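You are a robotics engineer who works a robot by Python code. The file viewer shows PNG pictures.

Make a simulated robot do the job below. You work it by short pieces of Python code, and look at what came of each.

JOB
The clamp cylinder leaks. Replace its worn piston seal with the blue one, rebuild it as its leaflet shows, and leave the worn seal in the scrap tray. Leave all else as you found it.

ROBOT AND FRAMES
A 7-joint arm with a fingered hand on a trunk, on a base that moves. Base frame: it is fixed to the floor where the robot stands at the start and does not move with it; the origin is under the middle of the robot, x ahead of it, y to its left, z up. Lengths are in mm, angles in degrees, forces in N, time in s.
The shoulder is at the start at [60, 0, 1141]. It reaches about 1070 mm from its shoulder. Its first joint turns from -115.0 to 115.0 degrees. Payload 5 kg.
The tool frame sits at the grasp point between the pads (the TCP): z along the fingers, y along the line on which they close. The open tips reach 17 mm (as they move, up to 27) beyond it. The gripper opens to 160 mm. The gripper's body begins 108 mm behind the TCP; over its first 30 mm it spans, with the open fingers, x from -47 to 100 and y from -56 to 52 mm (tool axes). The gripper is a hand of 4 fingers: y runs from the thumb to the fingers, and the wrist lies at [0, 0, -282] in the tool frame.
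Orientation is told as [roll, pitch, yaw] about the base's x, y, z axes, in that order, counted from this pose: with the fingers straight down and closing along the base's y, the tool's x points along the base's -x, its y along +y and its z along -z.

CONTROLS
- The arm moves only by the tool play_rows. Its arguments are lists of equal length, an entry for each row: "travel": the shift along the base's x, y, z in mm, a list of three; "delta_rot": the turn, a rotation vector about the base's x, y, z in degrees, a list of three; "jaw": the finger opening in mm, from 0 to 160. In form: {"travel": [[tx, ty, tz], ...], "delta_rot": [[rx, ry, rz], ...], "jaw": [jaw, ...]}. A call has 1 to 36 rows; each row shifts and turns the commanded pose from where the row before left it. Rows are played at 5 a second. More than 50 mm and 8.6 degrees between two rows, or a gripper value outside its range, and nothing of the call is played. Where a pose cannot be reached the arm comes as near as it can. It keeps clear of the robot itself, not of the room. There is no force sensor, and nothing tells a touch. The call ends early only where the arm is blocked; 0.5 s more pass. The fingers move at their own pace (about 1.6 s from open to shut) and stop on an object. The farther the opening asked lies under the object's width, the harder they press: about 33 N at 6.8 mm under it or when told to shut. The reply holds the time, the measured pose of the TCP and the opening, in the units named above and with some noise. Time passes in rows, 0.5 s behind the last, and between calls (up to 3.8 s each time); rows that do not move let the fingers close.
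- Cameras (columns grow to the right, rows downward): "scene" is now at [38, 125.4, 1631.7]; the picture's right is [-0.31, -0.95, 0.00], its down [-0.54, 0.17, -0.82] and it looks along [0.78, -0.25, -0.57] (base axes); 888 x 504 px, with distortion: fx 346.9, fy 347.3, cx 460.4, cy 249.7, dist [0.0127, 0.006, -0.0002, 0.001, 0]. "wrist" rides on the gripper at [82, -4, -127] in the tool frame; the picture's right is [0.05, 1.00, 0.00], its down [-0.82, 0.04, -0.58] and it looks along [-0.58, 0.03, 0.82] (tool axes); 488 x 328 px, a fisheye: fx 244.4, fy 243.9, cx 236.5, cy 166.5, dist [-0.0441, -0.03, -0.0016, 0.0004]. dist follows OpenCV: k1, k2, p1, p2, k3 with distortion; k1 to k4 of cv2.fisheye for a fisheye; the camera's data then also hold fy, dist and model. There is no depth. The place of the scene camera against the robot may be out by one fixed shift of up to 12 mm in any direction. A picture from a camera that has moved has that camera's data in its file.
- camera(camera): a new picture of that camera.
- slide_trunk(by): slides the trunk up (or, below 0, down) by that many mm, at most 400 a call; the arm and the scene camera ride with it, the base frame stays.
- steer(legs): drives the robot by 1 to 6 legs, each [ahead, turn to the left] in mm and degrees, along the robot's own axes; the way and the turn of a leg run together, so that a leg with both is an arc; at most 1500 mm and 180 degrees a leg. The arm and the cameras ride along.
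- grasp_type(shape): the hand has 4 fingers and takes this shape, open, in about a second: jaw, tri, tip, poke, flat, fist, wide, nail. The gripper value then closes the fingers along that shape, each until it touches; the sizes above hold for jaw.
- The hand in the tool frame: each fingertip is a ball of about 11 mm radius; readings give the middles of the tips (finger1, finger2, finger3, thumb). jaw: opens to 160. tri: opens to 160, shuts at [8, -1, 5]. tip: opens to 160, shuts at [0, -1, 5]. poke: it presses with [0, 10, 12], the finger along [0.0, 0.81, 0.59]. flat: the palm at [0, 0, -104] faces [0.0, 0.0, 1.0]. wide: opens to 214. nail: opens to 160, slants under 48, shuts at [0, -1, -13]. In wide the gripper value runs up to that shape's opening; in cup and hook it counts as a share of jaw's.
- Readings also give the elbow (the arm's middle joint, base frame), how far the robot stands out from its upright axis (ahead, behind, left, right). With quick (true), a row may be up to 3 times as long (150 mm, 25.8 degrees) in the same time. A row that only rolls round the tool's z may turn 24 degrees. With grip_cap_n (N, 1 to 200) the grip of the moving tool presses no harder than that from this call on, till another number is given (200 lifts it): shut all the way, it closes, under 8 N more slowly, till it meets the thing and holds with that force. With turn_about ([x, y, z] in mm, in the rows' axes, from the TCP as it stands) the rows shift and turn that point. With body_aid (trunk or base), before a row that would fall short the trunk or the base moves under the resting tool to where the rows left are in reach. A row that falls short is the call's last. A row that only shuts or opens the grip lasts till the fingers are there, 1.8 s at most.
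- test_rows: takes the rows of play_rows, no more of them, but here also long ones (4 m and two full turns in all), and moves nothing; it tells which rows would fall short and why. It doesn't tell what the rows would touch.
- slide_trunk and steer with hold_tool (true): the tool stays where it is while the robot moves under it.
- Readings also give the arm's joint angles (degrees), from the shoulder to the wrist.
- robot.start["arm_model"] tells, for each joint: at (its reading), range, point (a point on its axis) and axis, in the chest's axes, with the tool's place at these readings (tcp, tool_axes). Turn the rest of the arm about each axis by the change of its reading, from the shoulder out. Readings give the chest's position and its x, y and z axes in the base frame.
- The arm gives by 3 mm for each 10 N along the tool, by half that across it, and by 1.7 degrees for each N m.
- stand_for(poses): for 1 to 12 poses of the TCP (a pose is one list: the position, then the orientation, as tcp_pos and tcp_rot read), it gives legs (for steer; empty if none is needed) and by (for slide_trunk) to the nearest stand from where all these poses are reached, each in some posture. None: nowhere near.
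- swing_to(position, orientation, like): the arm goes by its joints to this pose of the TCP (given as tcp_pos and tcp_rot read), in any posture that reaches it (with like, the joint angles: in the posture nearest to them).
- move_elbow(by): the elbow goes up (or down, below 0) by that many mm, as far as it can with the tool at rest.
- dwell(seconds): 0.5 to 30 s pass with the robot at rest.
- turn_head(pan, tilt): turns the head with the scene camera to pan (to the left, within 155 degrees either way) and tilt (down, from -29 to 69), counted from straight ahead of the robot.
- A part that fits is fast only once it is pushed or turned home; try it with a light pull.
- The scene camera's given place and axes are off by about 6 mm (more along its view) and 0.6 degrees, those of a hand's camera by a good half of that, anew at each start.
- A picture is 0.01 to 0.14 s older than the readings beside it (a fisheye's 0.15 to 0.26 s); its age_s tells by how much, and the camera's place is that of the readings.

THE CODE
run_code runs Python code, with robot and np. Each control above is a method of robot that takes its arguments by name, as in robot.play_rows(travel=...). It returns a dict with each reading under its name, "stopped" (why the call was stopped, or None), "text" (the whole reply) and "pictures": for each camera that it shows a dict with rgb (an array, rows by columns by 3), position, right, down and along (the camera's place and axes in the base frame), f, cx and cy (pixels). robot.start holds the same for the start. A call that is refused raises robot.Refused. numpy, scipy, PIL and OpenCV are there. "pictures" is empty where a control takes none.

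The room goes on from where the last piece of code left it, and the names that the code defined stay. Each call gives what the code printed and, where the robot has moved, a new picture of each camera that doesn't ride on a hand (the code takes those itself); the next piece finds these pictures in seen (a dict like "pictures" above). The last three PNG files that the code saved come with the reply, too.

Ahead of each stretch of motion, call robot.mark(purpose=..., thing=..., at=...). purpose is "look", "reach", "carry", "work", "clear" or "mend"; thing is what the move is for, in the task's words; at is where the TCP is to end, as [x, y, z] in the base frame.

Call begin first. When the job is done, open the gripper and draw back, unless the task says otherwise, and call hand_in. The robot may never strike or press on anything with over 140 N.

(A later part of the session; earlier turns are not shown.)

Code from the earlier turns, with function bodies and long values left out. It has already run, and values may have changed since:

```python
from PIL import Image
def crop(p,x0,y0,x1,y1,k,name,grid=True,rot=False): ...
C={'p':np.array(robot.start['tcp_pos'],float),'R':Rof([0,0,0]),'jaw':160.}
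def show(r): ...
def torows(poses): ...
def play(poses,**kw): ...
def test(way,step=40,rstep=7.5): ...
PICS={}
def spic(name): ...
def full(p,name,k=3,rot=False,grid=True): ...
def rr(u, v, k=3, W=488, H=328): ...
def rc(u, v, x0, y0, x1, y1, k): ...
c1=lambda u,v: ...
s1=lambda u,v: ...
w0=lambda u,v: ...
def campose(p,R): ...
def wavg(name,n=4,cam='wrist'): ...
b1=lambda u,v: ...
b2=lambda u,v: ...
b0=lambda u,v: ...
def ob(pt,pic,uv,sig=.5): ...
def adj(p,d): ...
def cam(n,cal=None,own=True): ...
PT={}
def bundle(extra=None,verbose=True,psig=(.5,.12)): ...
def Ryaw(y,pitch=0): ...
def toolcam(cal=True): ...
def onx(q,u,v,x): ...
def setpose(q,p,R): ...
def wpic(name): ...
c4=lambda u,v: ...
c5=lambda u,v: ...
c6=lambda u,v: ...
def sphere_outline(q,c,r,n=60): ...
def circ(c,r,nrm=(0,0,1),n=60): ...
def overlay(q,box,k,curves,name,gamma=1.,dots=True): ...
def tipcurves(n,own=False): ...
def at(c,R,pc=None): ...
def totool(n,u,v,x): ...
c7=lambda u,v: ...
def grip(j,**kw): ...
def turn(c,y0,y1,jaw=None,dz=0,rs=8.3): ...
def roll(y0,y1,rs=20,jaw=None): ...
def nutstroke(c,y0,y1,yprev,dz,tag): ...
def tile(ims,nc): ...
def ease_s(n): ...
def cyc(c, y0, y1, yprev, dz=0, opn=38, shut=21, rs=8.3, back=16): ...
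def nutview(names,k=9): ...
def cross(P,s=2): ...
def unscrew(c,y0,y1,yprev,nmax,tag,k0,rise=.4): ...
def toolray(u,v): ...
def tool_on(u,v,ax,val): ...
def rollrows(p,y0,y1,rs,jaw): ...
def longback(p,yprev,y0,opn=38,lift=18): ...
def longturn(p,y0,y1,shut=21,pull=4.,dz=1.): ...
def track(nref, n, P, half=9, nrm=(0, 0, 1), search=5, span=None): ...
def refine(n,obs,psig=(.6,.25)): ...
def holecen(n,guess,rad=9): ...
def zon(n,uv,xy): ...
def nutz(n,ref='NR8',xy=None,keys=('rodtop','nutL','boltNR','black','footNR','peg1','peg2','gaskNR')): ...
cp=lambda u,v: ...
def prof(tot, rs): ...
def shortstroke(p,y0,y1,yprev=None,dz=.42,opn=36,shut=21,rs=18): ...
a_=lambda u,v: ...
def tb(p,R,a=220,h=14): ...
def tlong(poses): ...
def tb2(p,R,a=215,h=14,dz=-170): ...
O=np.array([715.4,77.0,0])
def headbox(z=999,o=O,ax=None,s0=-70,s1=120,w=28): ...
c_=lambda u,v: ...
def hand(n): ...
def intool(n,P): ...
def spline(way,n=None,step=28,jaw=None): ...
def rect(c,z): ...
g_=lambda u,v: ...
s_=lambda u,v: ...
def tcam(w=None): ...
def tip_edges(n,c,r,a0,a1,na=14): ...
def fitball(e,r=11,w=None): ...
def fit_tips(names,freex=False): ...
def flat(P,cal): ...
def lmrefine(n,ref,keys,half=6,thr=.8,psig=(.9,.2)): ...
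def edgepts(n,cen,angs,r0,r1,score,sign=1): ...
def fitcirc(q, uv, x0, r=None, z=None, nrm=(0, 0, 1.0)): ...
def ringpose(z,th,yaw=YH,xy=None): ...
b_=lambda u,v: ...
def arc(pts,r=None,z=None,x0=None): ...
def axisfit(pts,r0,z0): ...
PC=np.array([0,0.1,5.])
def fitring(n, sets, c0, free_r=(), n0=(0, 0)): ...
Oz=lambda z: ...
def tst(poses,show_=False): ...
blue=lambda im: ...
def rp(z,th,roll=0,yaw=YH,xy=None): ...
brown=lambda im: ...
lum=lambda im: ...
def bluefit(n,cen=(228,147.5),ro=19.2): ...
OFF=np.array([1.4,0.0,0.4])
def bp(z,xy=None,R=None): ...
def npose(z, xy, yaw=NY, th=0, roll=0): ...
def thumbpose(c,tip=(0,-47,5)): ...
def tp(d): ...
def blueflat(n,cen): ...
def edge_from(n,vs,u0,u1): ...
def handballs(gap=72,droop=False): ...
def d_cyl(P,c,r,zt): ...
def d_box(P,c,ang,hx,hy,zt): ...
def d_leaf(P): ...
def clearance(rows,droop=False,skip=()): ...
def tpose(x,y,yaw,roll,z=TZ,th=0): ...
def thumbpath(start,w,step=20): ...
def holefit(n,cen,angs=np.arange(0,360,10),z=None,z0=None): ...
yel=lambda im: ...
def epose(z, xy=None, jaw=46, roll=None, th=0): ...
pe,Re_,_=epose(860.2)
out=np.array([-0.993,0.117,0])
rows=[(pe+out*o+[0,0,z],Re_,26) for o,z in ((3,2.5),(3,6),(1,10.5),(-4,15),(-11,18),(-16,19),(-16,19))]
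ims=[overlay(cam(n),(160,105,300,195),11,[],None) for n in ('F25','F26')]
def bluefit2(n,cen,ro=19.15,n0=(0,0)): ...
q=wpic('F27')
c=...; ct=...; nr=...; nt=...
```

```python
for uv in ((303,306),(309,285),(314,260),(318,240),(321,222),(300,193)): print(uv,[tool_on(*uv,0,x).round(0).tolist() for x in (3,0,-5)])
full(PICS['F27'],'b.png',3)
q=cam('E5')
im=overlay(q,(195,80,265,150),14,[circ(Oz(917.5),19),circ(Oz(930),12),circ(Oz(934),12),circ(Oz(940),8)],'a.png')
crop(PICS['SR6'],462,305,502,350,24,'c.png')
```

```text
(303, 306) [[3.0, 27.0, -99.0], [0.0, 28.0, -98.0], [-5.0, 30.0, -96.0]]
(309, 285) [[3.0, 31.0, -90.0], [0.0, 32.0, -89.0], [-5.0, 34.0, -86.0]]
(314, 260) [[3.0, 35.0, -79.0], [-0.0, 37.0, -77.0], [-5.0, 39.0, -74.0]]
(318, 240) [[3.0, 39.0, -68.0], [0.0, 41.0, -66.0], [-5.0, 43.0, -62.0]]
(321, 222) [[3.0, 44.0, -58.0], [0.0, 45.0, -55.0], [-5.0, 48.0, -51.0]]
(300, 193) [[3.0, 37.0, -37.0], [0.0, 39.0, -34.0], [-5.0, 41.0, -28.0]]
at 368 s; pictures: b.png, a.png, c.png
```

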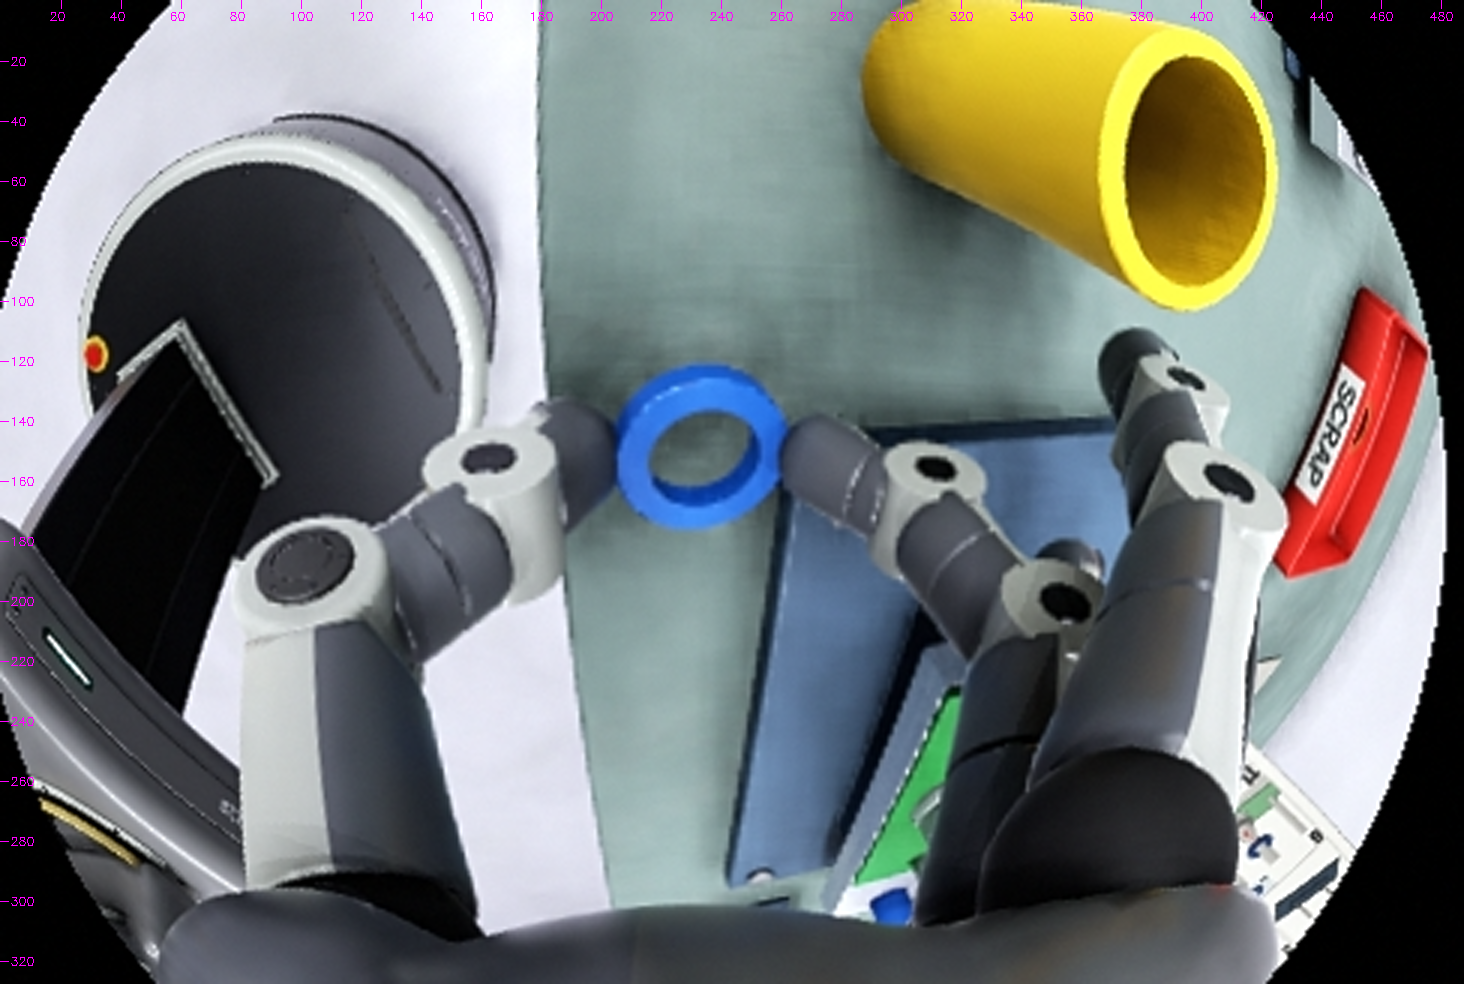

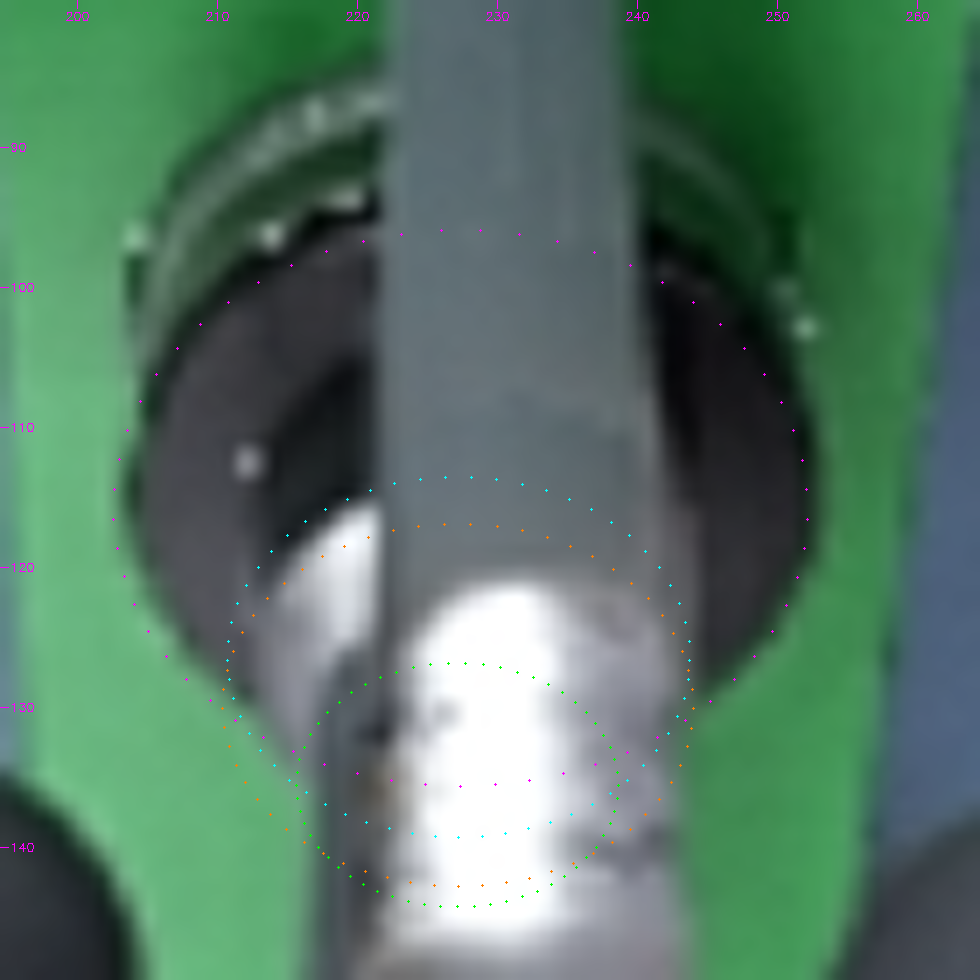

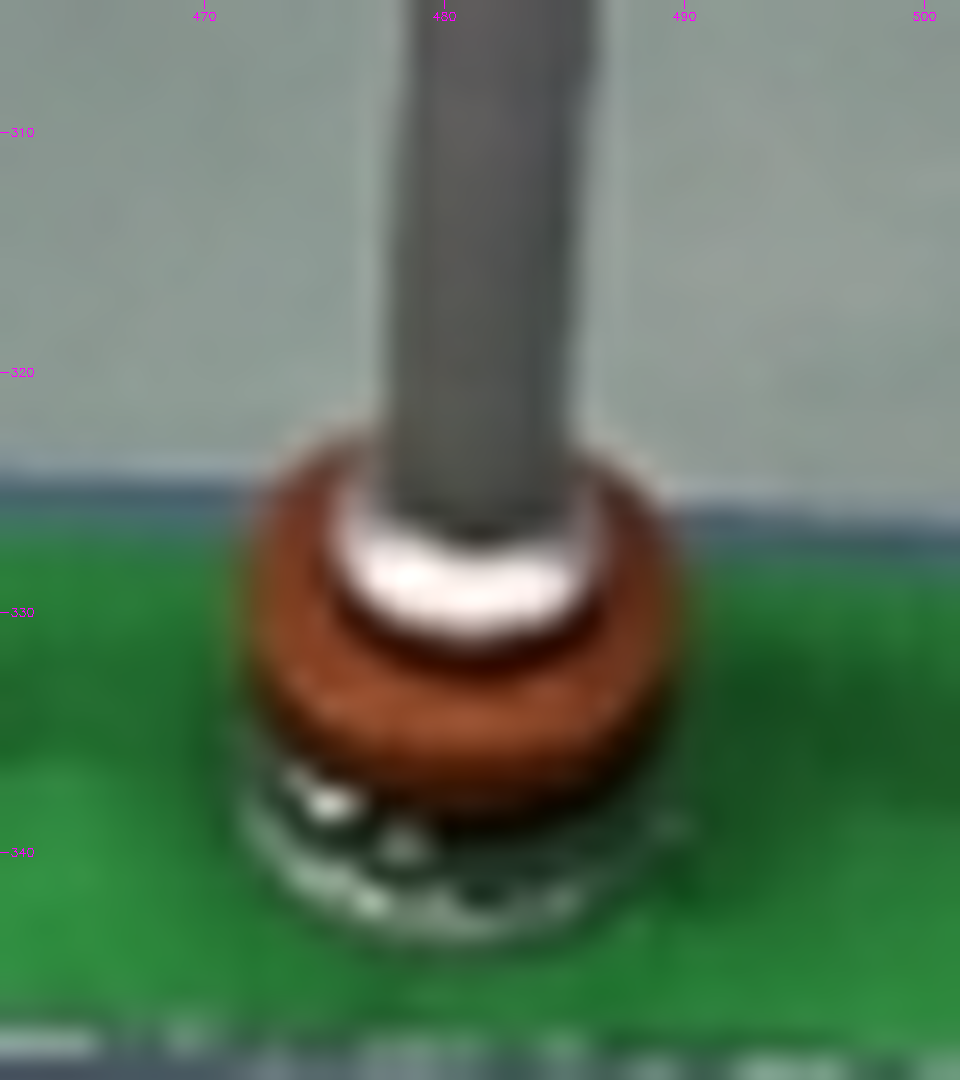

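```python
r=robot.dwell(seconds=3); show(r)
q=wpic('F28'); ct,nt,c,nr=bluefit2('F28',(234,152))
ims=[overlay(cam(n),(190,110,280,185),9,[],None) for n in ('F27','F28')]
Image.fromarray(tile(ims,2)).save('a.png')
BT=np.array([-0.3,3.75,4.0])
def bp2(z,xy=None,roll=9,th=2):
    R=rp(900,th,roll)[1]; c=np.array([*((np.array(O[:2])+OFF[:2]) if xy is None else xy),z+OFF[2]]); return c-R@BT,R,26
w=[bp2(905,(640,224),12),bp2(985,(662,205),11),bp2(1050,(690,150),10),bp2(1066,(711,98),9),bp2(1060)]
rows=spline(w,step=26); rows+=[bp2(z) for z in (1056,1056)]
print(len(rows),[ (r[0]+r[1]@BT).round(0).tolist() for r in rows]); print(clearance(rows,droop=True))
down=[bp2(z) for z in (1050,1038,1020,996,975,958,948,948)]
print(tst(rows+down+[bp2(937)],True))
```

```text
{'stopped': None, 'time_s': 371.0, 'tcp_pos': [630.8, 228.4, 879.6], 'tcp_rot': [12.3, -0.4, -96.4], 'finger_gap': 34.6, 'joint angles': [-82.9, -6.2, -61.2, 129.9, -33.7, 53.3, 40.6], 'elbow': [308.2, 23.0, 1357.4]}
F28 [635.38 226.39 874.76] [ 1.2 -0.5] 0.19 tool [-1.45  3.63  5.76] [-0.013  0.235 -0.972]
16 [[636.0, 226.0, 883.0], [638.0, 225.0, 897.0], [643.0, 222.0, 918.0], [649.0, 218.0, 943.0], [656.0, 211.0, 967.0], [663.0, 203.0, 989.0], [671.0, 191.0, 1011.0], [679.0, 175.0, 1031.0], [687.0, 156.0, 1047.0], [696.0, 136.0, 1057.0], [706.0, 112.0, 1065.0], [712.0, 94.0, 1066.0], [715.0, 82.0, 1063.0], [717.0, 77.0, 1060.0], [717.0, 77.0, 1056.0], [717.0, 77.0, 1056.0]]
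{'barrel': (18.3, 0, 11), 'rod': (11.9, 15, 0), 'tieL': (23.1, 5, 15), 'tieR': (55.9, 14, 0), 'plate': (15.6, 0, 4), 'foot': (27.7, 0, 14), 'tray': (206.8, 1, 14), 'head': (141.6, 0, 10), 'leaf': (188.3, 14, 14), 'boltNL': (17.7, 0, 4), 'boltFL': (51.4, 0, 14)}
every row is in reach
fingertips at the last pose, as now bent (base frame): [[814.0, 97.0, 954.0], [741.0, 75.0, 940.0], [807.0, 38.0, 956.0], [686.0, 81.0, 933.0]]
at 371 s; pictures: scene, a.png
```

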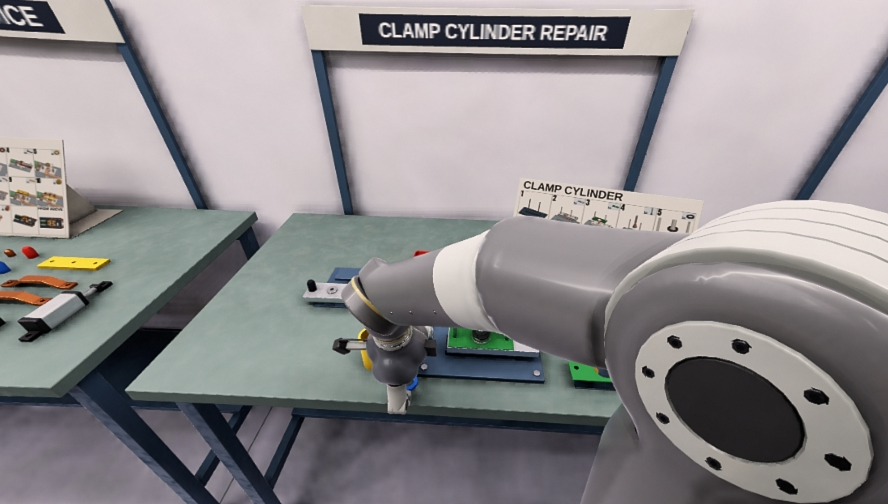

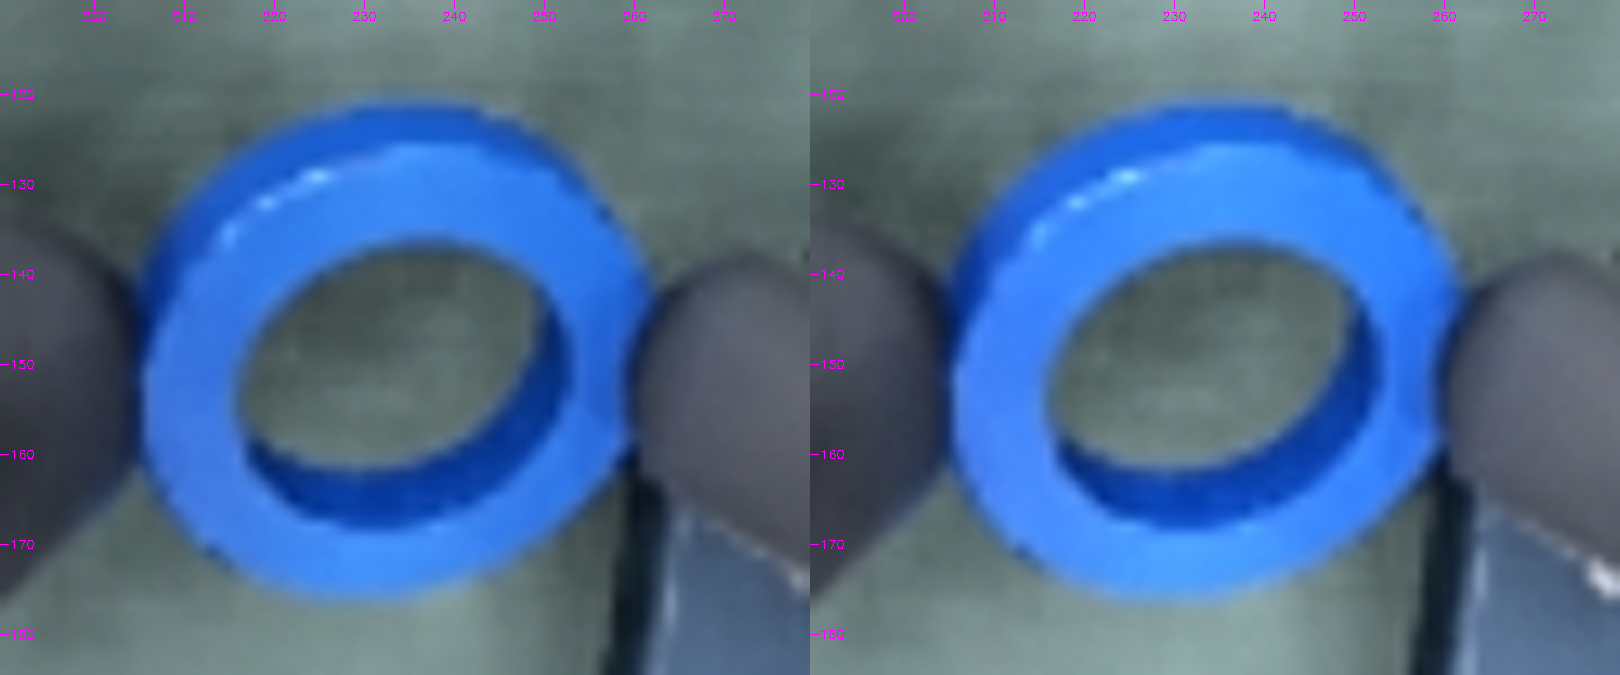

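```python
robot.mark(purpose='carry',thing='blue seal',at=bp2(937)[0].round(1).tolist())
rows=spline(w,step=20); rows+=[bp2(z) for z in (1056,1056)]
play(rows); q=wpic('F29'); print(q['tips'])
q=cam('F29'); p,R=hand('F29'); print(intool('F29',PT['rodtop']).round(1),(p+R@BT).round(1))
im=overlay(q,(170,90,300,200),10,[circ(PT['rodtop'],4),circ(p+R@BT,12.3,R@nt)],'a.png')
```

```text
{'stopped': None, 'time_s': 375.2, 'tcp_pos': [711.2, 79.1, 1059.3], 'tcp_rot': [9.2, -2.3, -96.5], 'finger_gap': 34.2, 'joint angles': [-58.5, -10.1, -57.4, 103.9, -40.5, 88.4, -1.5], 'elbow': [290.8, -12.5, 1356.9]}
[[30.3, 99.6, 2.0], [0.3, 29.1, 6.1], [-30.9, 100.4, 1.4], [-0.2, -26.4, 4.2]]
[-0.5  1.1 21.1] [ 715.5   78.2 1056. ]
at 375 s; pictures: scene, a.png
```

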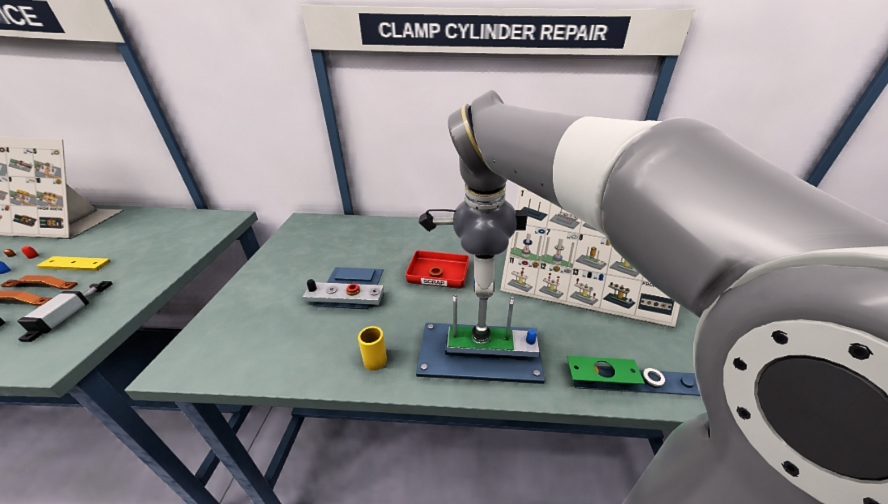

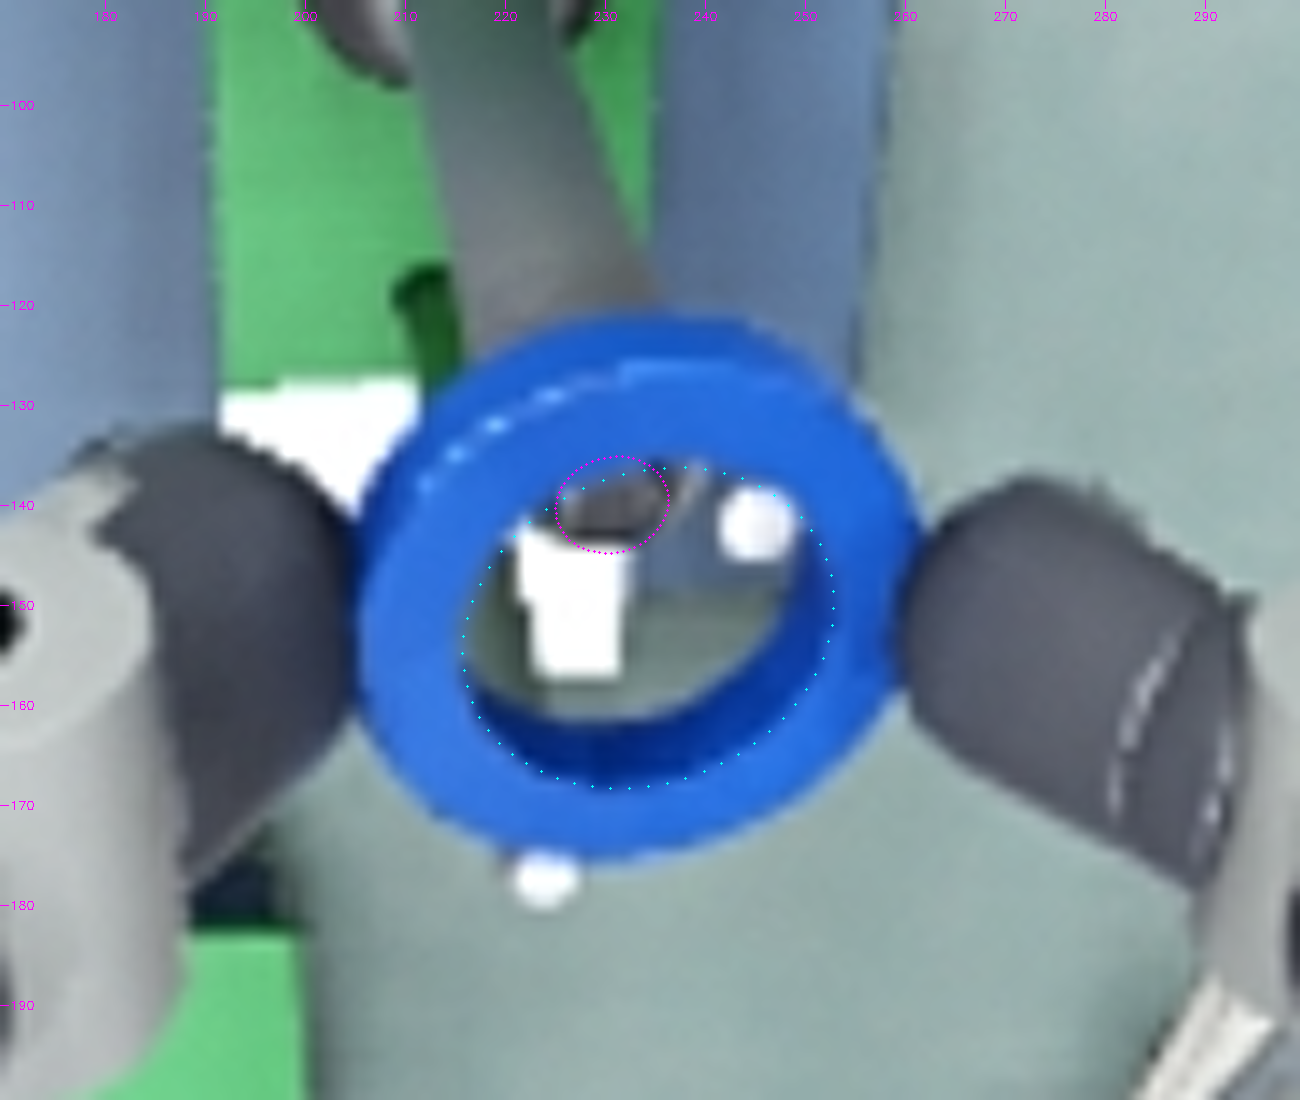

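```python
play([bp2(z) for z in (1051,1041,1026,1007,987,970,957,950,950,950)])
q=wpic('F30'); p,R=lmrefine('F30','R1',['gaskNL','gaskFL','gaskNR','gaskFR','footNR','footFR','footNL','footFL'])
print('seal top',(p+R@BT).round(1),'rod top',intool('F30',PT['rodtop']).round(1))
q=cam('F30'); full(q,'b.png',3)
im=overlay(q,(180,85,290,195),10,[circ(Oz(917.5),19),circ(Oz(930.5),11.3),circ(p+R@BT,12.3,R@nt)],'a.png')
```

```text
{'stopped': None, 'time_s': 377.3, 'tcp_pos': [710.9, 78.2, 954.5], 'tcp_rot': [9.0, -2.0, -96.5], 'finger_gap': 34.2, 'joint angles': [-59.1, -4.8, -63.0, 116.5, -29.0, 68.0, 2.6], 'elbow': [300.1, 14.9, 1358.3]}
F30 ['gaskNL', 'gaskFL', 'gaskNR', 'footNR', 'footNL', 'footFL'] res [ 0.1  0.  -0.1 -0.2  0.5 -0.5 -0.6  0.5 -0.1  0.5  0.1 -0.2] hand [710.9   78.26 954.46] [  8.98  -2.03 -96.45] cmd [712.55  77.94 953.75]
seal top [715.1  77.4 951.1] rod top [ -3.4  17.7 -82.4]
at 377 s; pictures: scene, b.png, a.png
```

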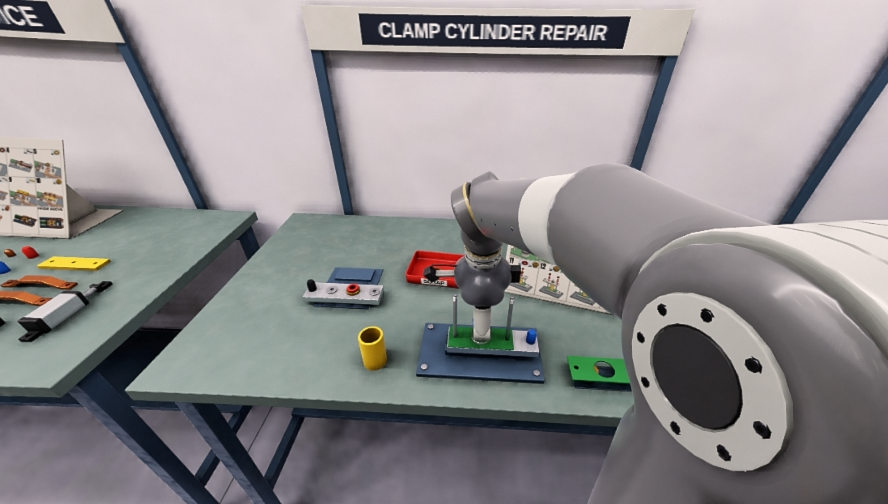

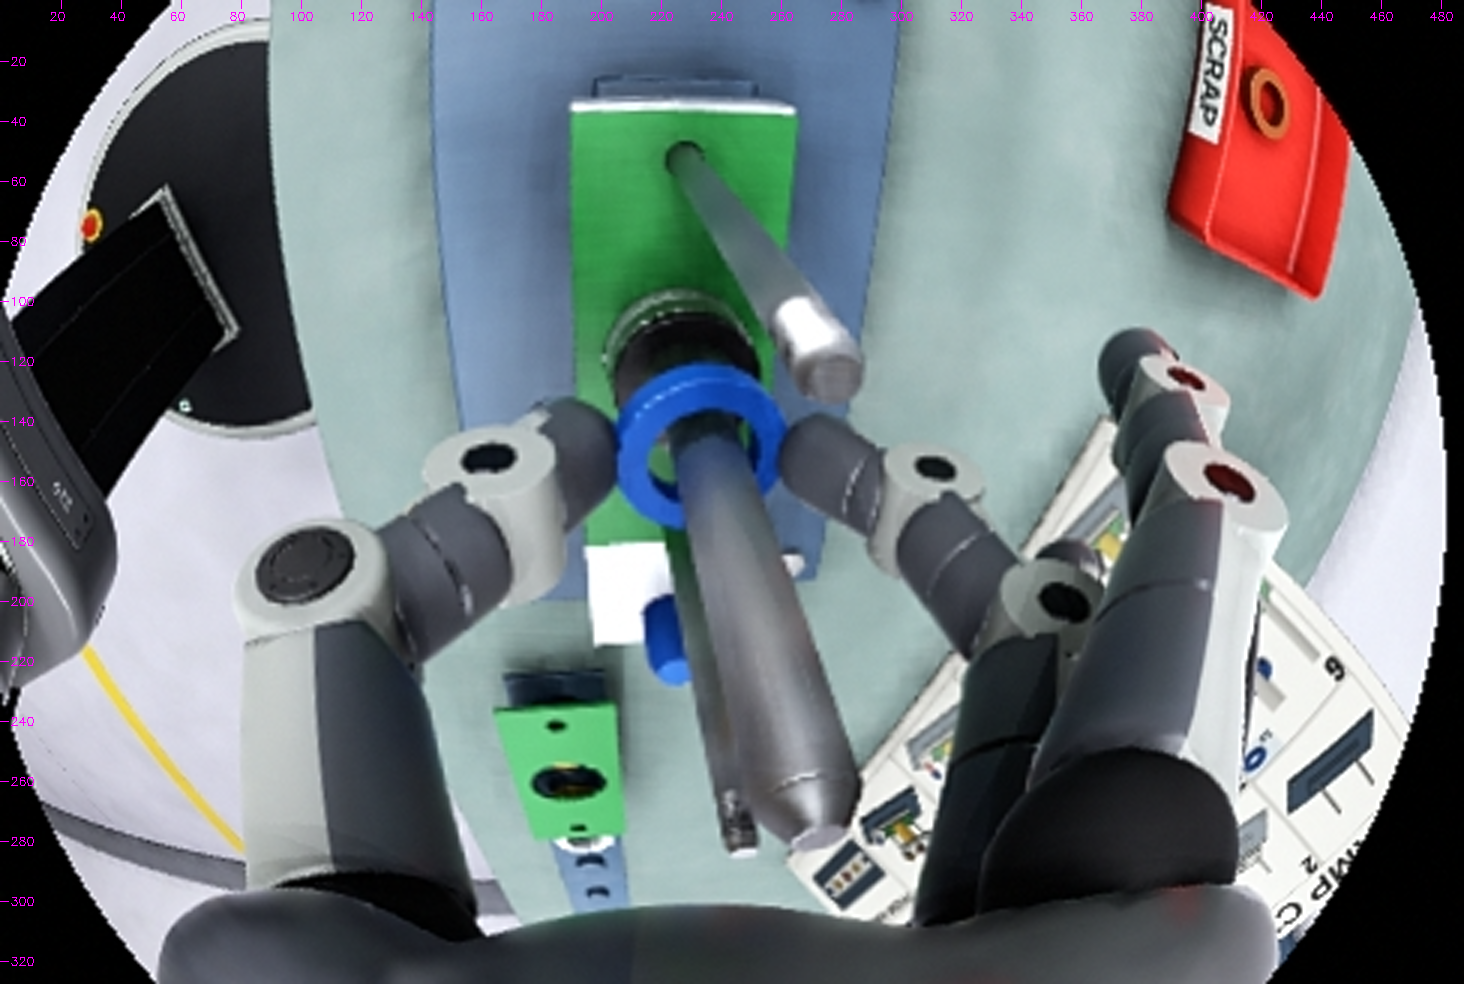

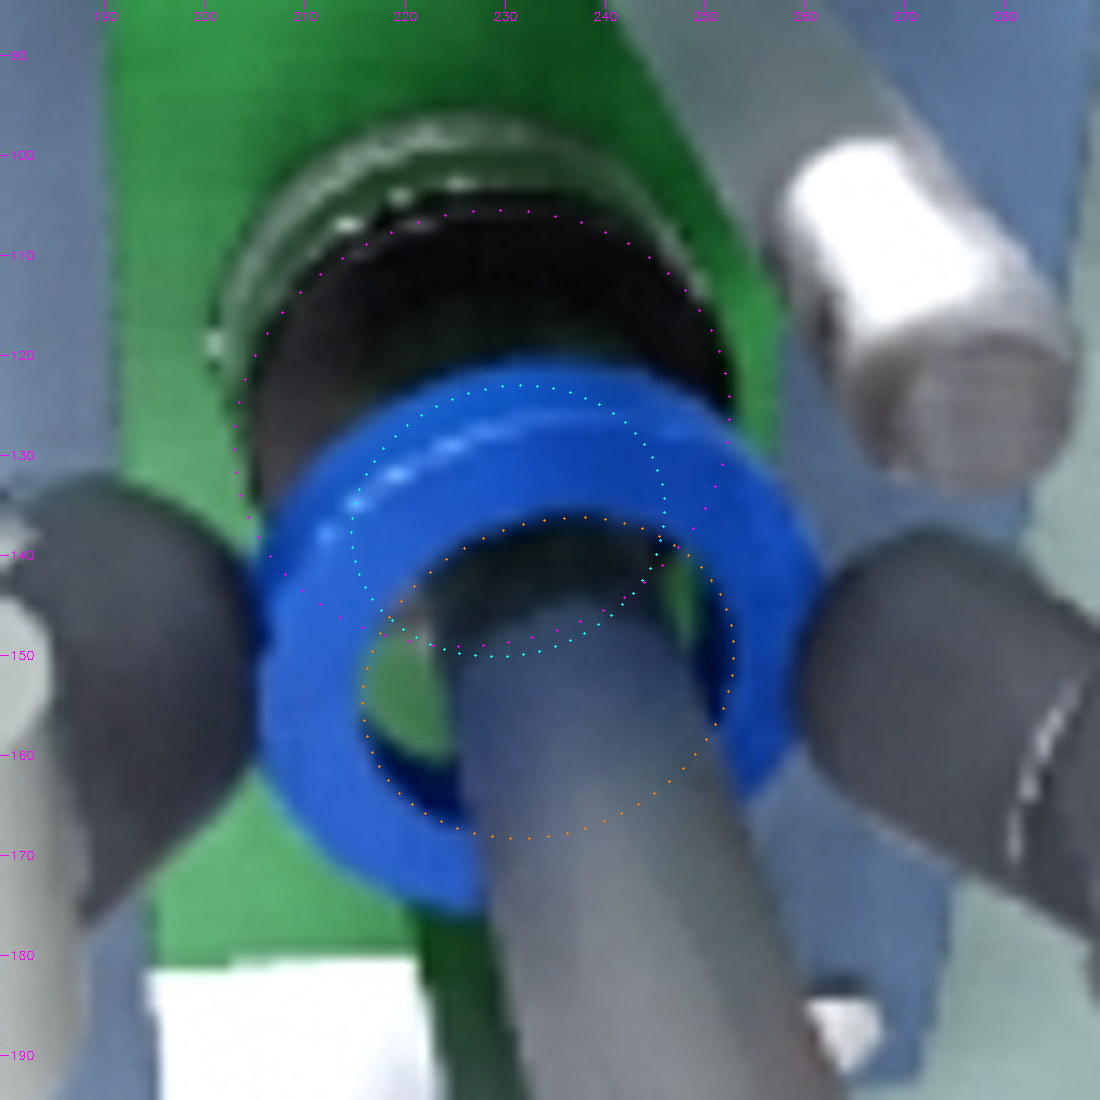

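```python
xy=np.array(O[:2])+OFF[:2]+[1.7,-0.3]
play([bp2(z,xy) for z in (947,942,938,934.5,934.5)])
q=wpic('F31')
robot.mark(purpose='clear',thing='blue seal',at=C['p'].round(1).tolist())
play([(C['p'],C['R'],50),(C['p'],C['R'],50)])
q=wpic('F32')
ims=[overlay(cam(n),(180,95,290,195),8,[circ(Oz(924.5)+[.8,0,0],19.15)],None) for n in ('F31','F32')]
Image.fromarray(tile(ims,2)).save('a.png')
```

```text
{'stopped': None, 'time_s': 378.4, 'tcp_pos': [713.1, 77.6, 937.2], 'tcp_rot': [9.0, -2.1, -96.5], 'finger_gap': 34.2, 'joint angles': [-58.7, -2.2, -64.2, 117.8, -25.2, 64.6, 1.2], 'elbow': [302.3, 31.3, 1360.8]}
{'stopped': None, 'time_s': 380.1, 'tcp_pos': [713.2, 77.8, 937.5], 'tcp_rot': [9.0, -2.1, -96.4], 'finger_gap': 49.9, 'joint angles': [-58.7, -2.2, -64.2, 117.8, -25.2, 64.6, 1.3], 'elbow': [306.8, 31.2, 1360.6]}
at 380 s; pictures: scene, a.png
```

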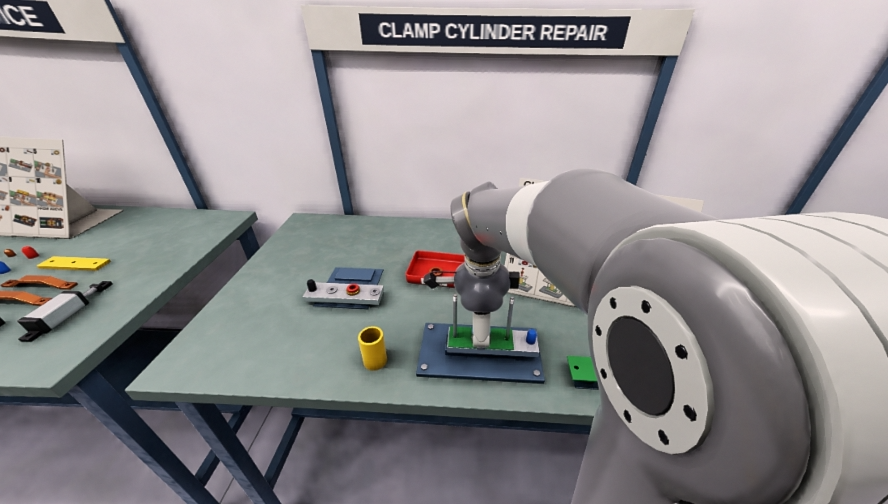

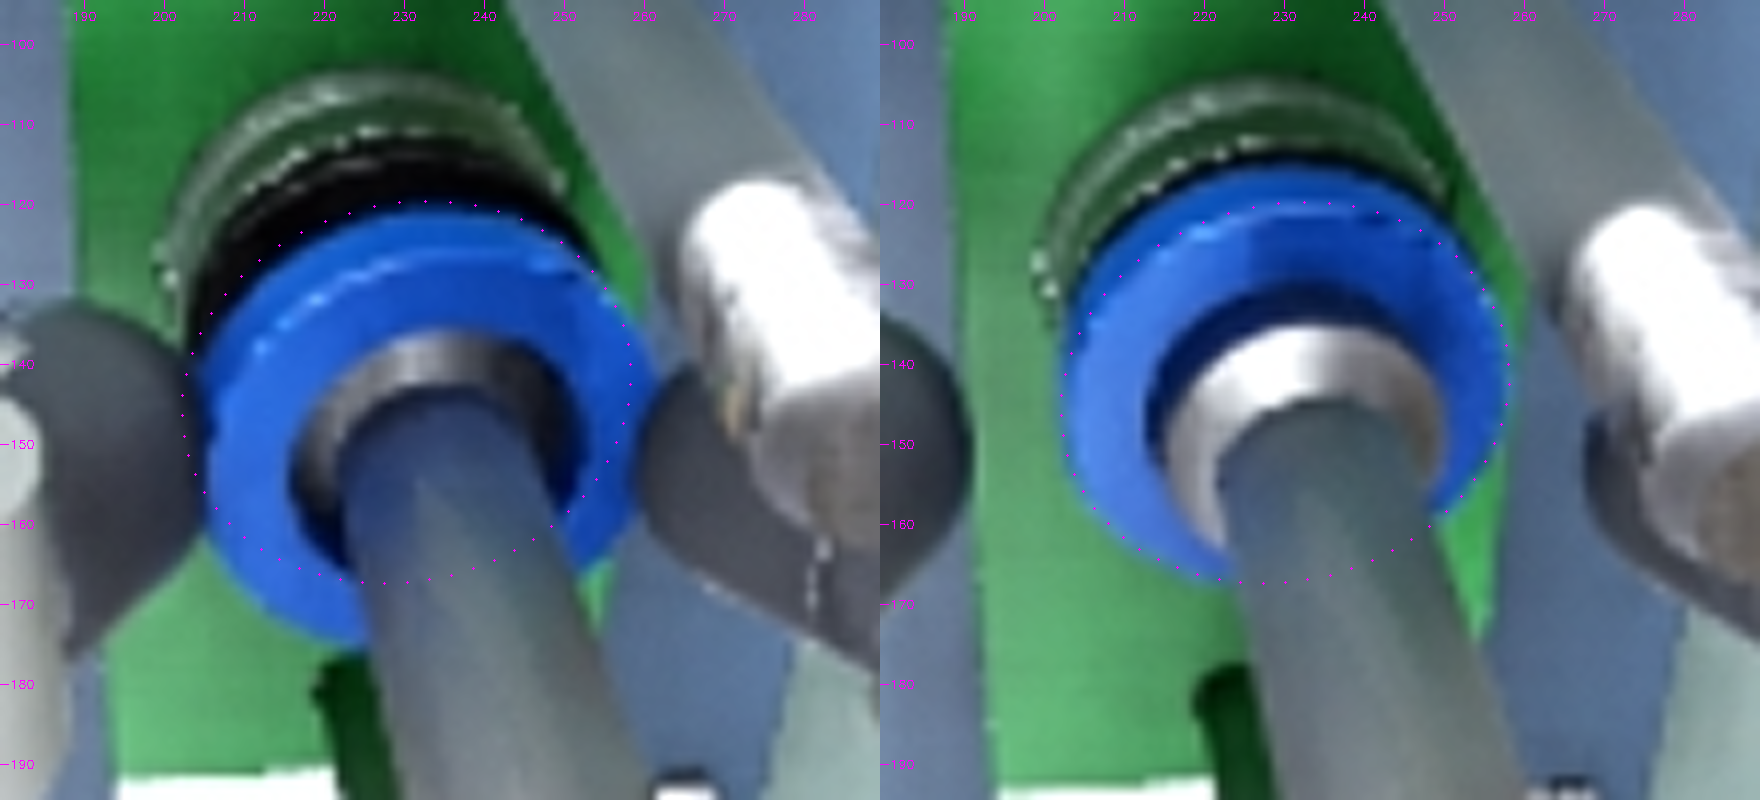

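```python
WP=(630.0,-264.8)
pw,Rw=ringpose(865.6,8,xy=WP)
robot.mark(purpose='reach',thing='white ring',at=pw.round(1).tolist())
def J(t,j): return (t[0],t[1],j)
w=[J(bp2(990,xy),50),J(bp2(1045,xy),50),(*rp(1066,4,6,xy=(708,45)),50),(*rp(1045,7,2,xy=(675,-75)),50),(*rp(965,8,0,xy=(640,-225)),50),(*ringpose(910,8,xy=(631,-262)),50),(*ringpose(886,8,xy=WP),50)]
rows=spline(w,step=32); rows.append(rows[-1])
print(len(rows),[ (r[0]+r[1]@PC).round(0).tolist() for r in rows]); print(clearance(rows))
t=tst(rows+[(pw,Rw,50)],True); print(t)
if t.startswith('every'):
    play(rows); q=wpic('V0'); s=spic('SV0')
    e8=edgepts('V0',(229.5,131),np.arange(170,375,10),15,31,lum,-1)
    c,r_,e=fitcirc(cam('V0'),e8,[628,-265,866],r=19.25); print('white',c,e,intool('V0',c).round(1),hand('V0')[0],C['p'])
    crop(q,160,80,300,200,9,'a.png'); crop(s,440,275,525,360,14,'b.png')
```

```text
21 [[715.0, 77.0, 941.0], [715.0, 77.0, 959.0], [715.0, 77.0, 985.0], [715.0, 77.0, 1019.0], [715.0, 77.0, 1047.0], [709.0, 48.0, 1066.0], [701.0, 20.0, 1064.0], [693.0, -11.0, 1060.0], [684.0, -42.0, 1053.0], [676.0, -72.0, 1046.0], [669.0, -101.0, 1037.0], [662.0, -131.0, 1025.0], [655.0, -160.0, 1011.0], [649.0, -187.0, 995.0], [643.0, -212.0, 976.0], [638.0, -234.0, 956.0], [633.0, -254.0, 931.0], [631.0, -262.0, 909.0], [630.0, -264.0, 893.0], [630.0, -265.0, 886.0], [630.0, -265.0, 886.0]]
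{'barrel': (150.7, 0, 8), 'rod': (11.8, 0, 7), 'tieL': (28.6, 0, 13), 'tieR': (32.9, 0, 17), 'plate': (63.0, 0, 0), 'foot': (26.6, 0, 0), 'tray': (122.6, 0, 10), 'head': (234.0, 0, 10), 'leaf': (53.0, 20, 14), 'boltNL': (114.6, 0, 0), 'boltFL': (123.3, 0, 4)}
every row is in reach
fingertips at the last pose, as now bent (base frame): [[757.0, -246.0, 881.0], [664.0, -268.0, 865.0], [749.0, -305.0, 889.0], [592.0, -260.0, 867.0]]
{'stopped': None, 'time_s': 384.6, 'tcp_pos': [628.7, -265.3, 891.0], 'tcp_rot': [0.3, -8.0, -96.2], 'finger_gap': 50.1, 'joint angles': [-8.5, 18.5, -68.0, 114.2, -3.8, 63.5, -62.1], 'elbow': [411.7, 58.2, 1335.1]}
white [ 629.29 -263.8   866.76] 0.2 [ 4.9  0.3 23.8] [ 628.7 -265.3  891. ] [ 629.98187008 -264.09721973  890.95134034]
at 385 s; pictures: scene, a.png, b.png
```

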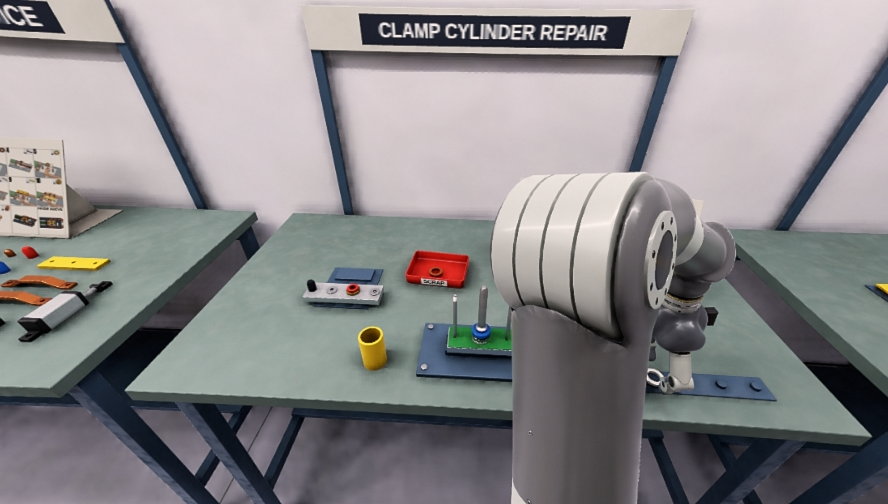

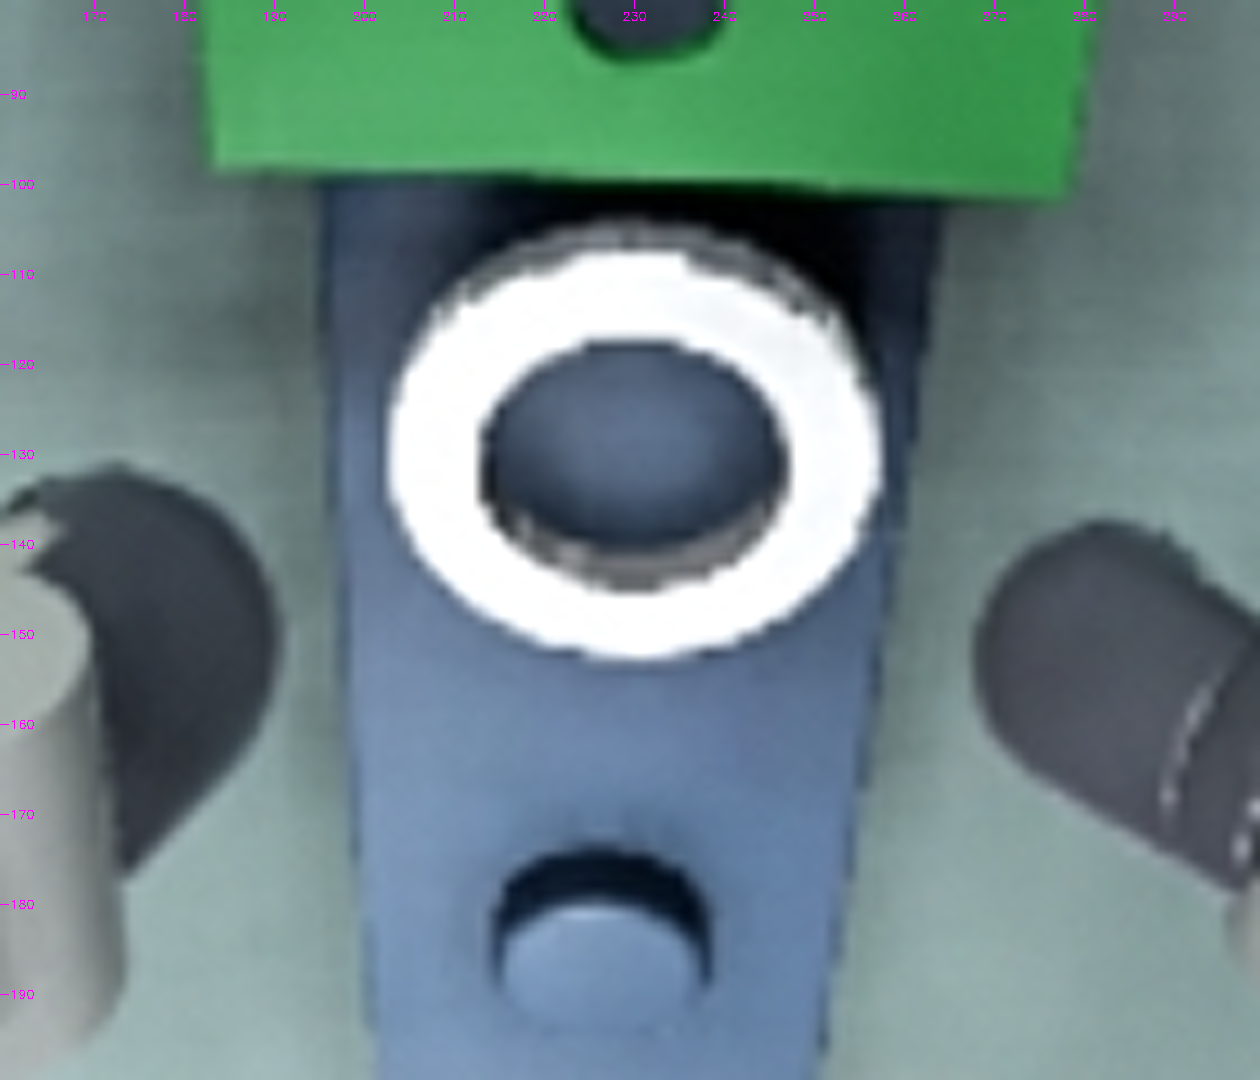

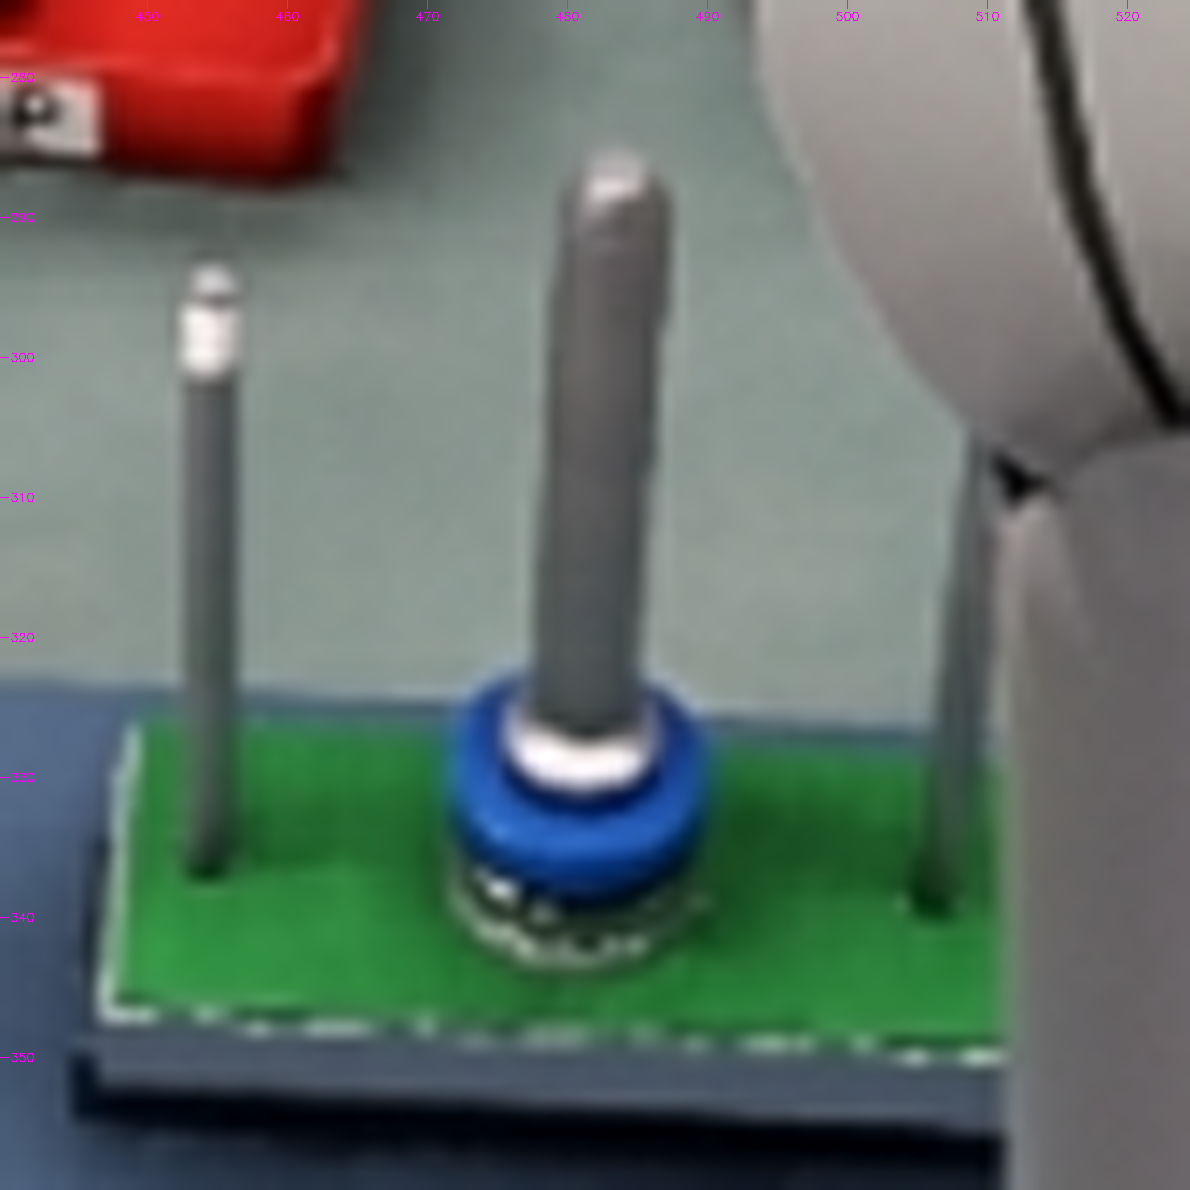

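```python
WP=(630.2,-263.5); pw,Rw=ringpose(865.2,8,xy=WP)
rows=[(ringpose(z,8,xy=WP)[0],Rw,50) for z in (879,871,866.5,865.2,865.2)]
play(rows); q=wpic('V1')
play([(pw,Rw,27)]+[(pw,Rw,27)]*3,grip_cap_n=6); q=wpic('V2'); print(q['tips'])
robot.mark(purpose='carry',thing='white ring',at=ringpose(932,8)[0].round(1).tolist())
play([(ringpose(z,8,xy=WP)[0],Rw,27) for z in (868,874,882,886)]); q=wpic('V3'); print(q['tips'])
ims=[overlay(cam(n),(180,105,280,190),6,[],None) for n in ('V1','V2','V3','R6')]
Image.fromarray(tile(ims,2)).save('a.png')
```

```text
{'stopped': None, 'time_s': 385.6, 'tcp_pos': [629.1, -263.0, 869.6], 'tcp_rot': [0.3, -8.0, -96.2], 'finger_gap': 50.1, 'joint angles': [-6.6, 20.2, -65.9, 115.8, -0.7, 60.2, -62.3], 'elbow': [420.6, 60.0, 1331.3]}
{'stopped': None, 'time_s': 387.7, 'tcp_pos': [629.0, -263.0, 869.7], 'tcp_rot': [0.3, -8.0, -96.2], 'finger_gap': 35.0, 'joint angles': [-6.6, 20.1, -65.9, 115.8, -0.7, 60.2, -62.3], 'elbow': [420.6, 60.0, 1331.3]}
[[30.2, 103.0, 0.2], [0.2, 25.5, 6.7], [-29.5, 99.7, 3.6], [0.2, -31.7, 4.4]]
{'stopped': None, 'time_s': 389.0, 'tcp_pos': [630.1, -261.9, 891.3], 'tcp_rot': [0.3, -8.0, -96.2], 'finger_gap': 35.0, 'joint angles': [-9.5, 18.9, -69.1, 114.3, -3.2, 63.7, -62.5], 'elbow': [409.7, 61.9, 1330.3]}
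[[29.7, 93.8, 4.6], [0.2, 25.5, 6.7], [-30.0, 94.8, 5.1], [0.2, -31.7, 4.4]]
at 389 s; pictures: scene, a.png
```

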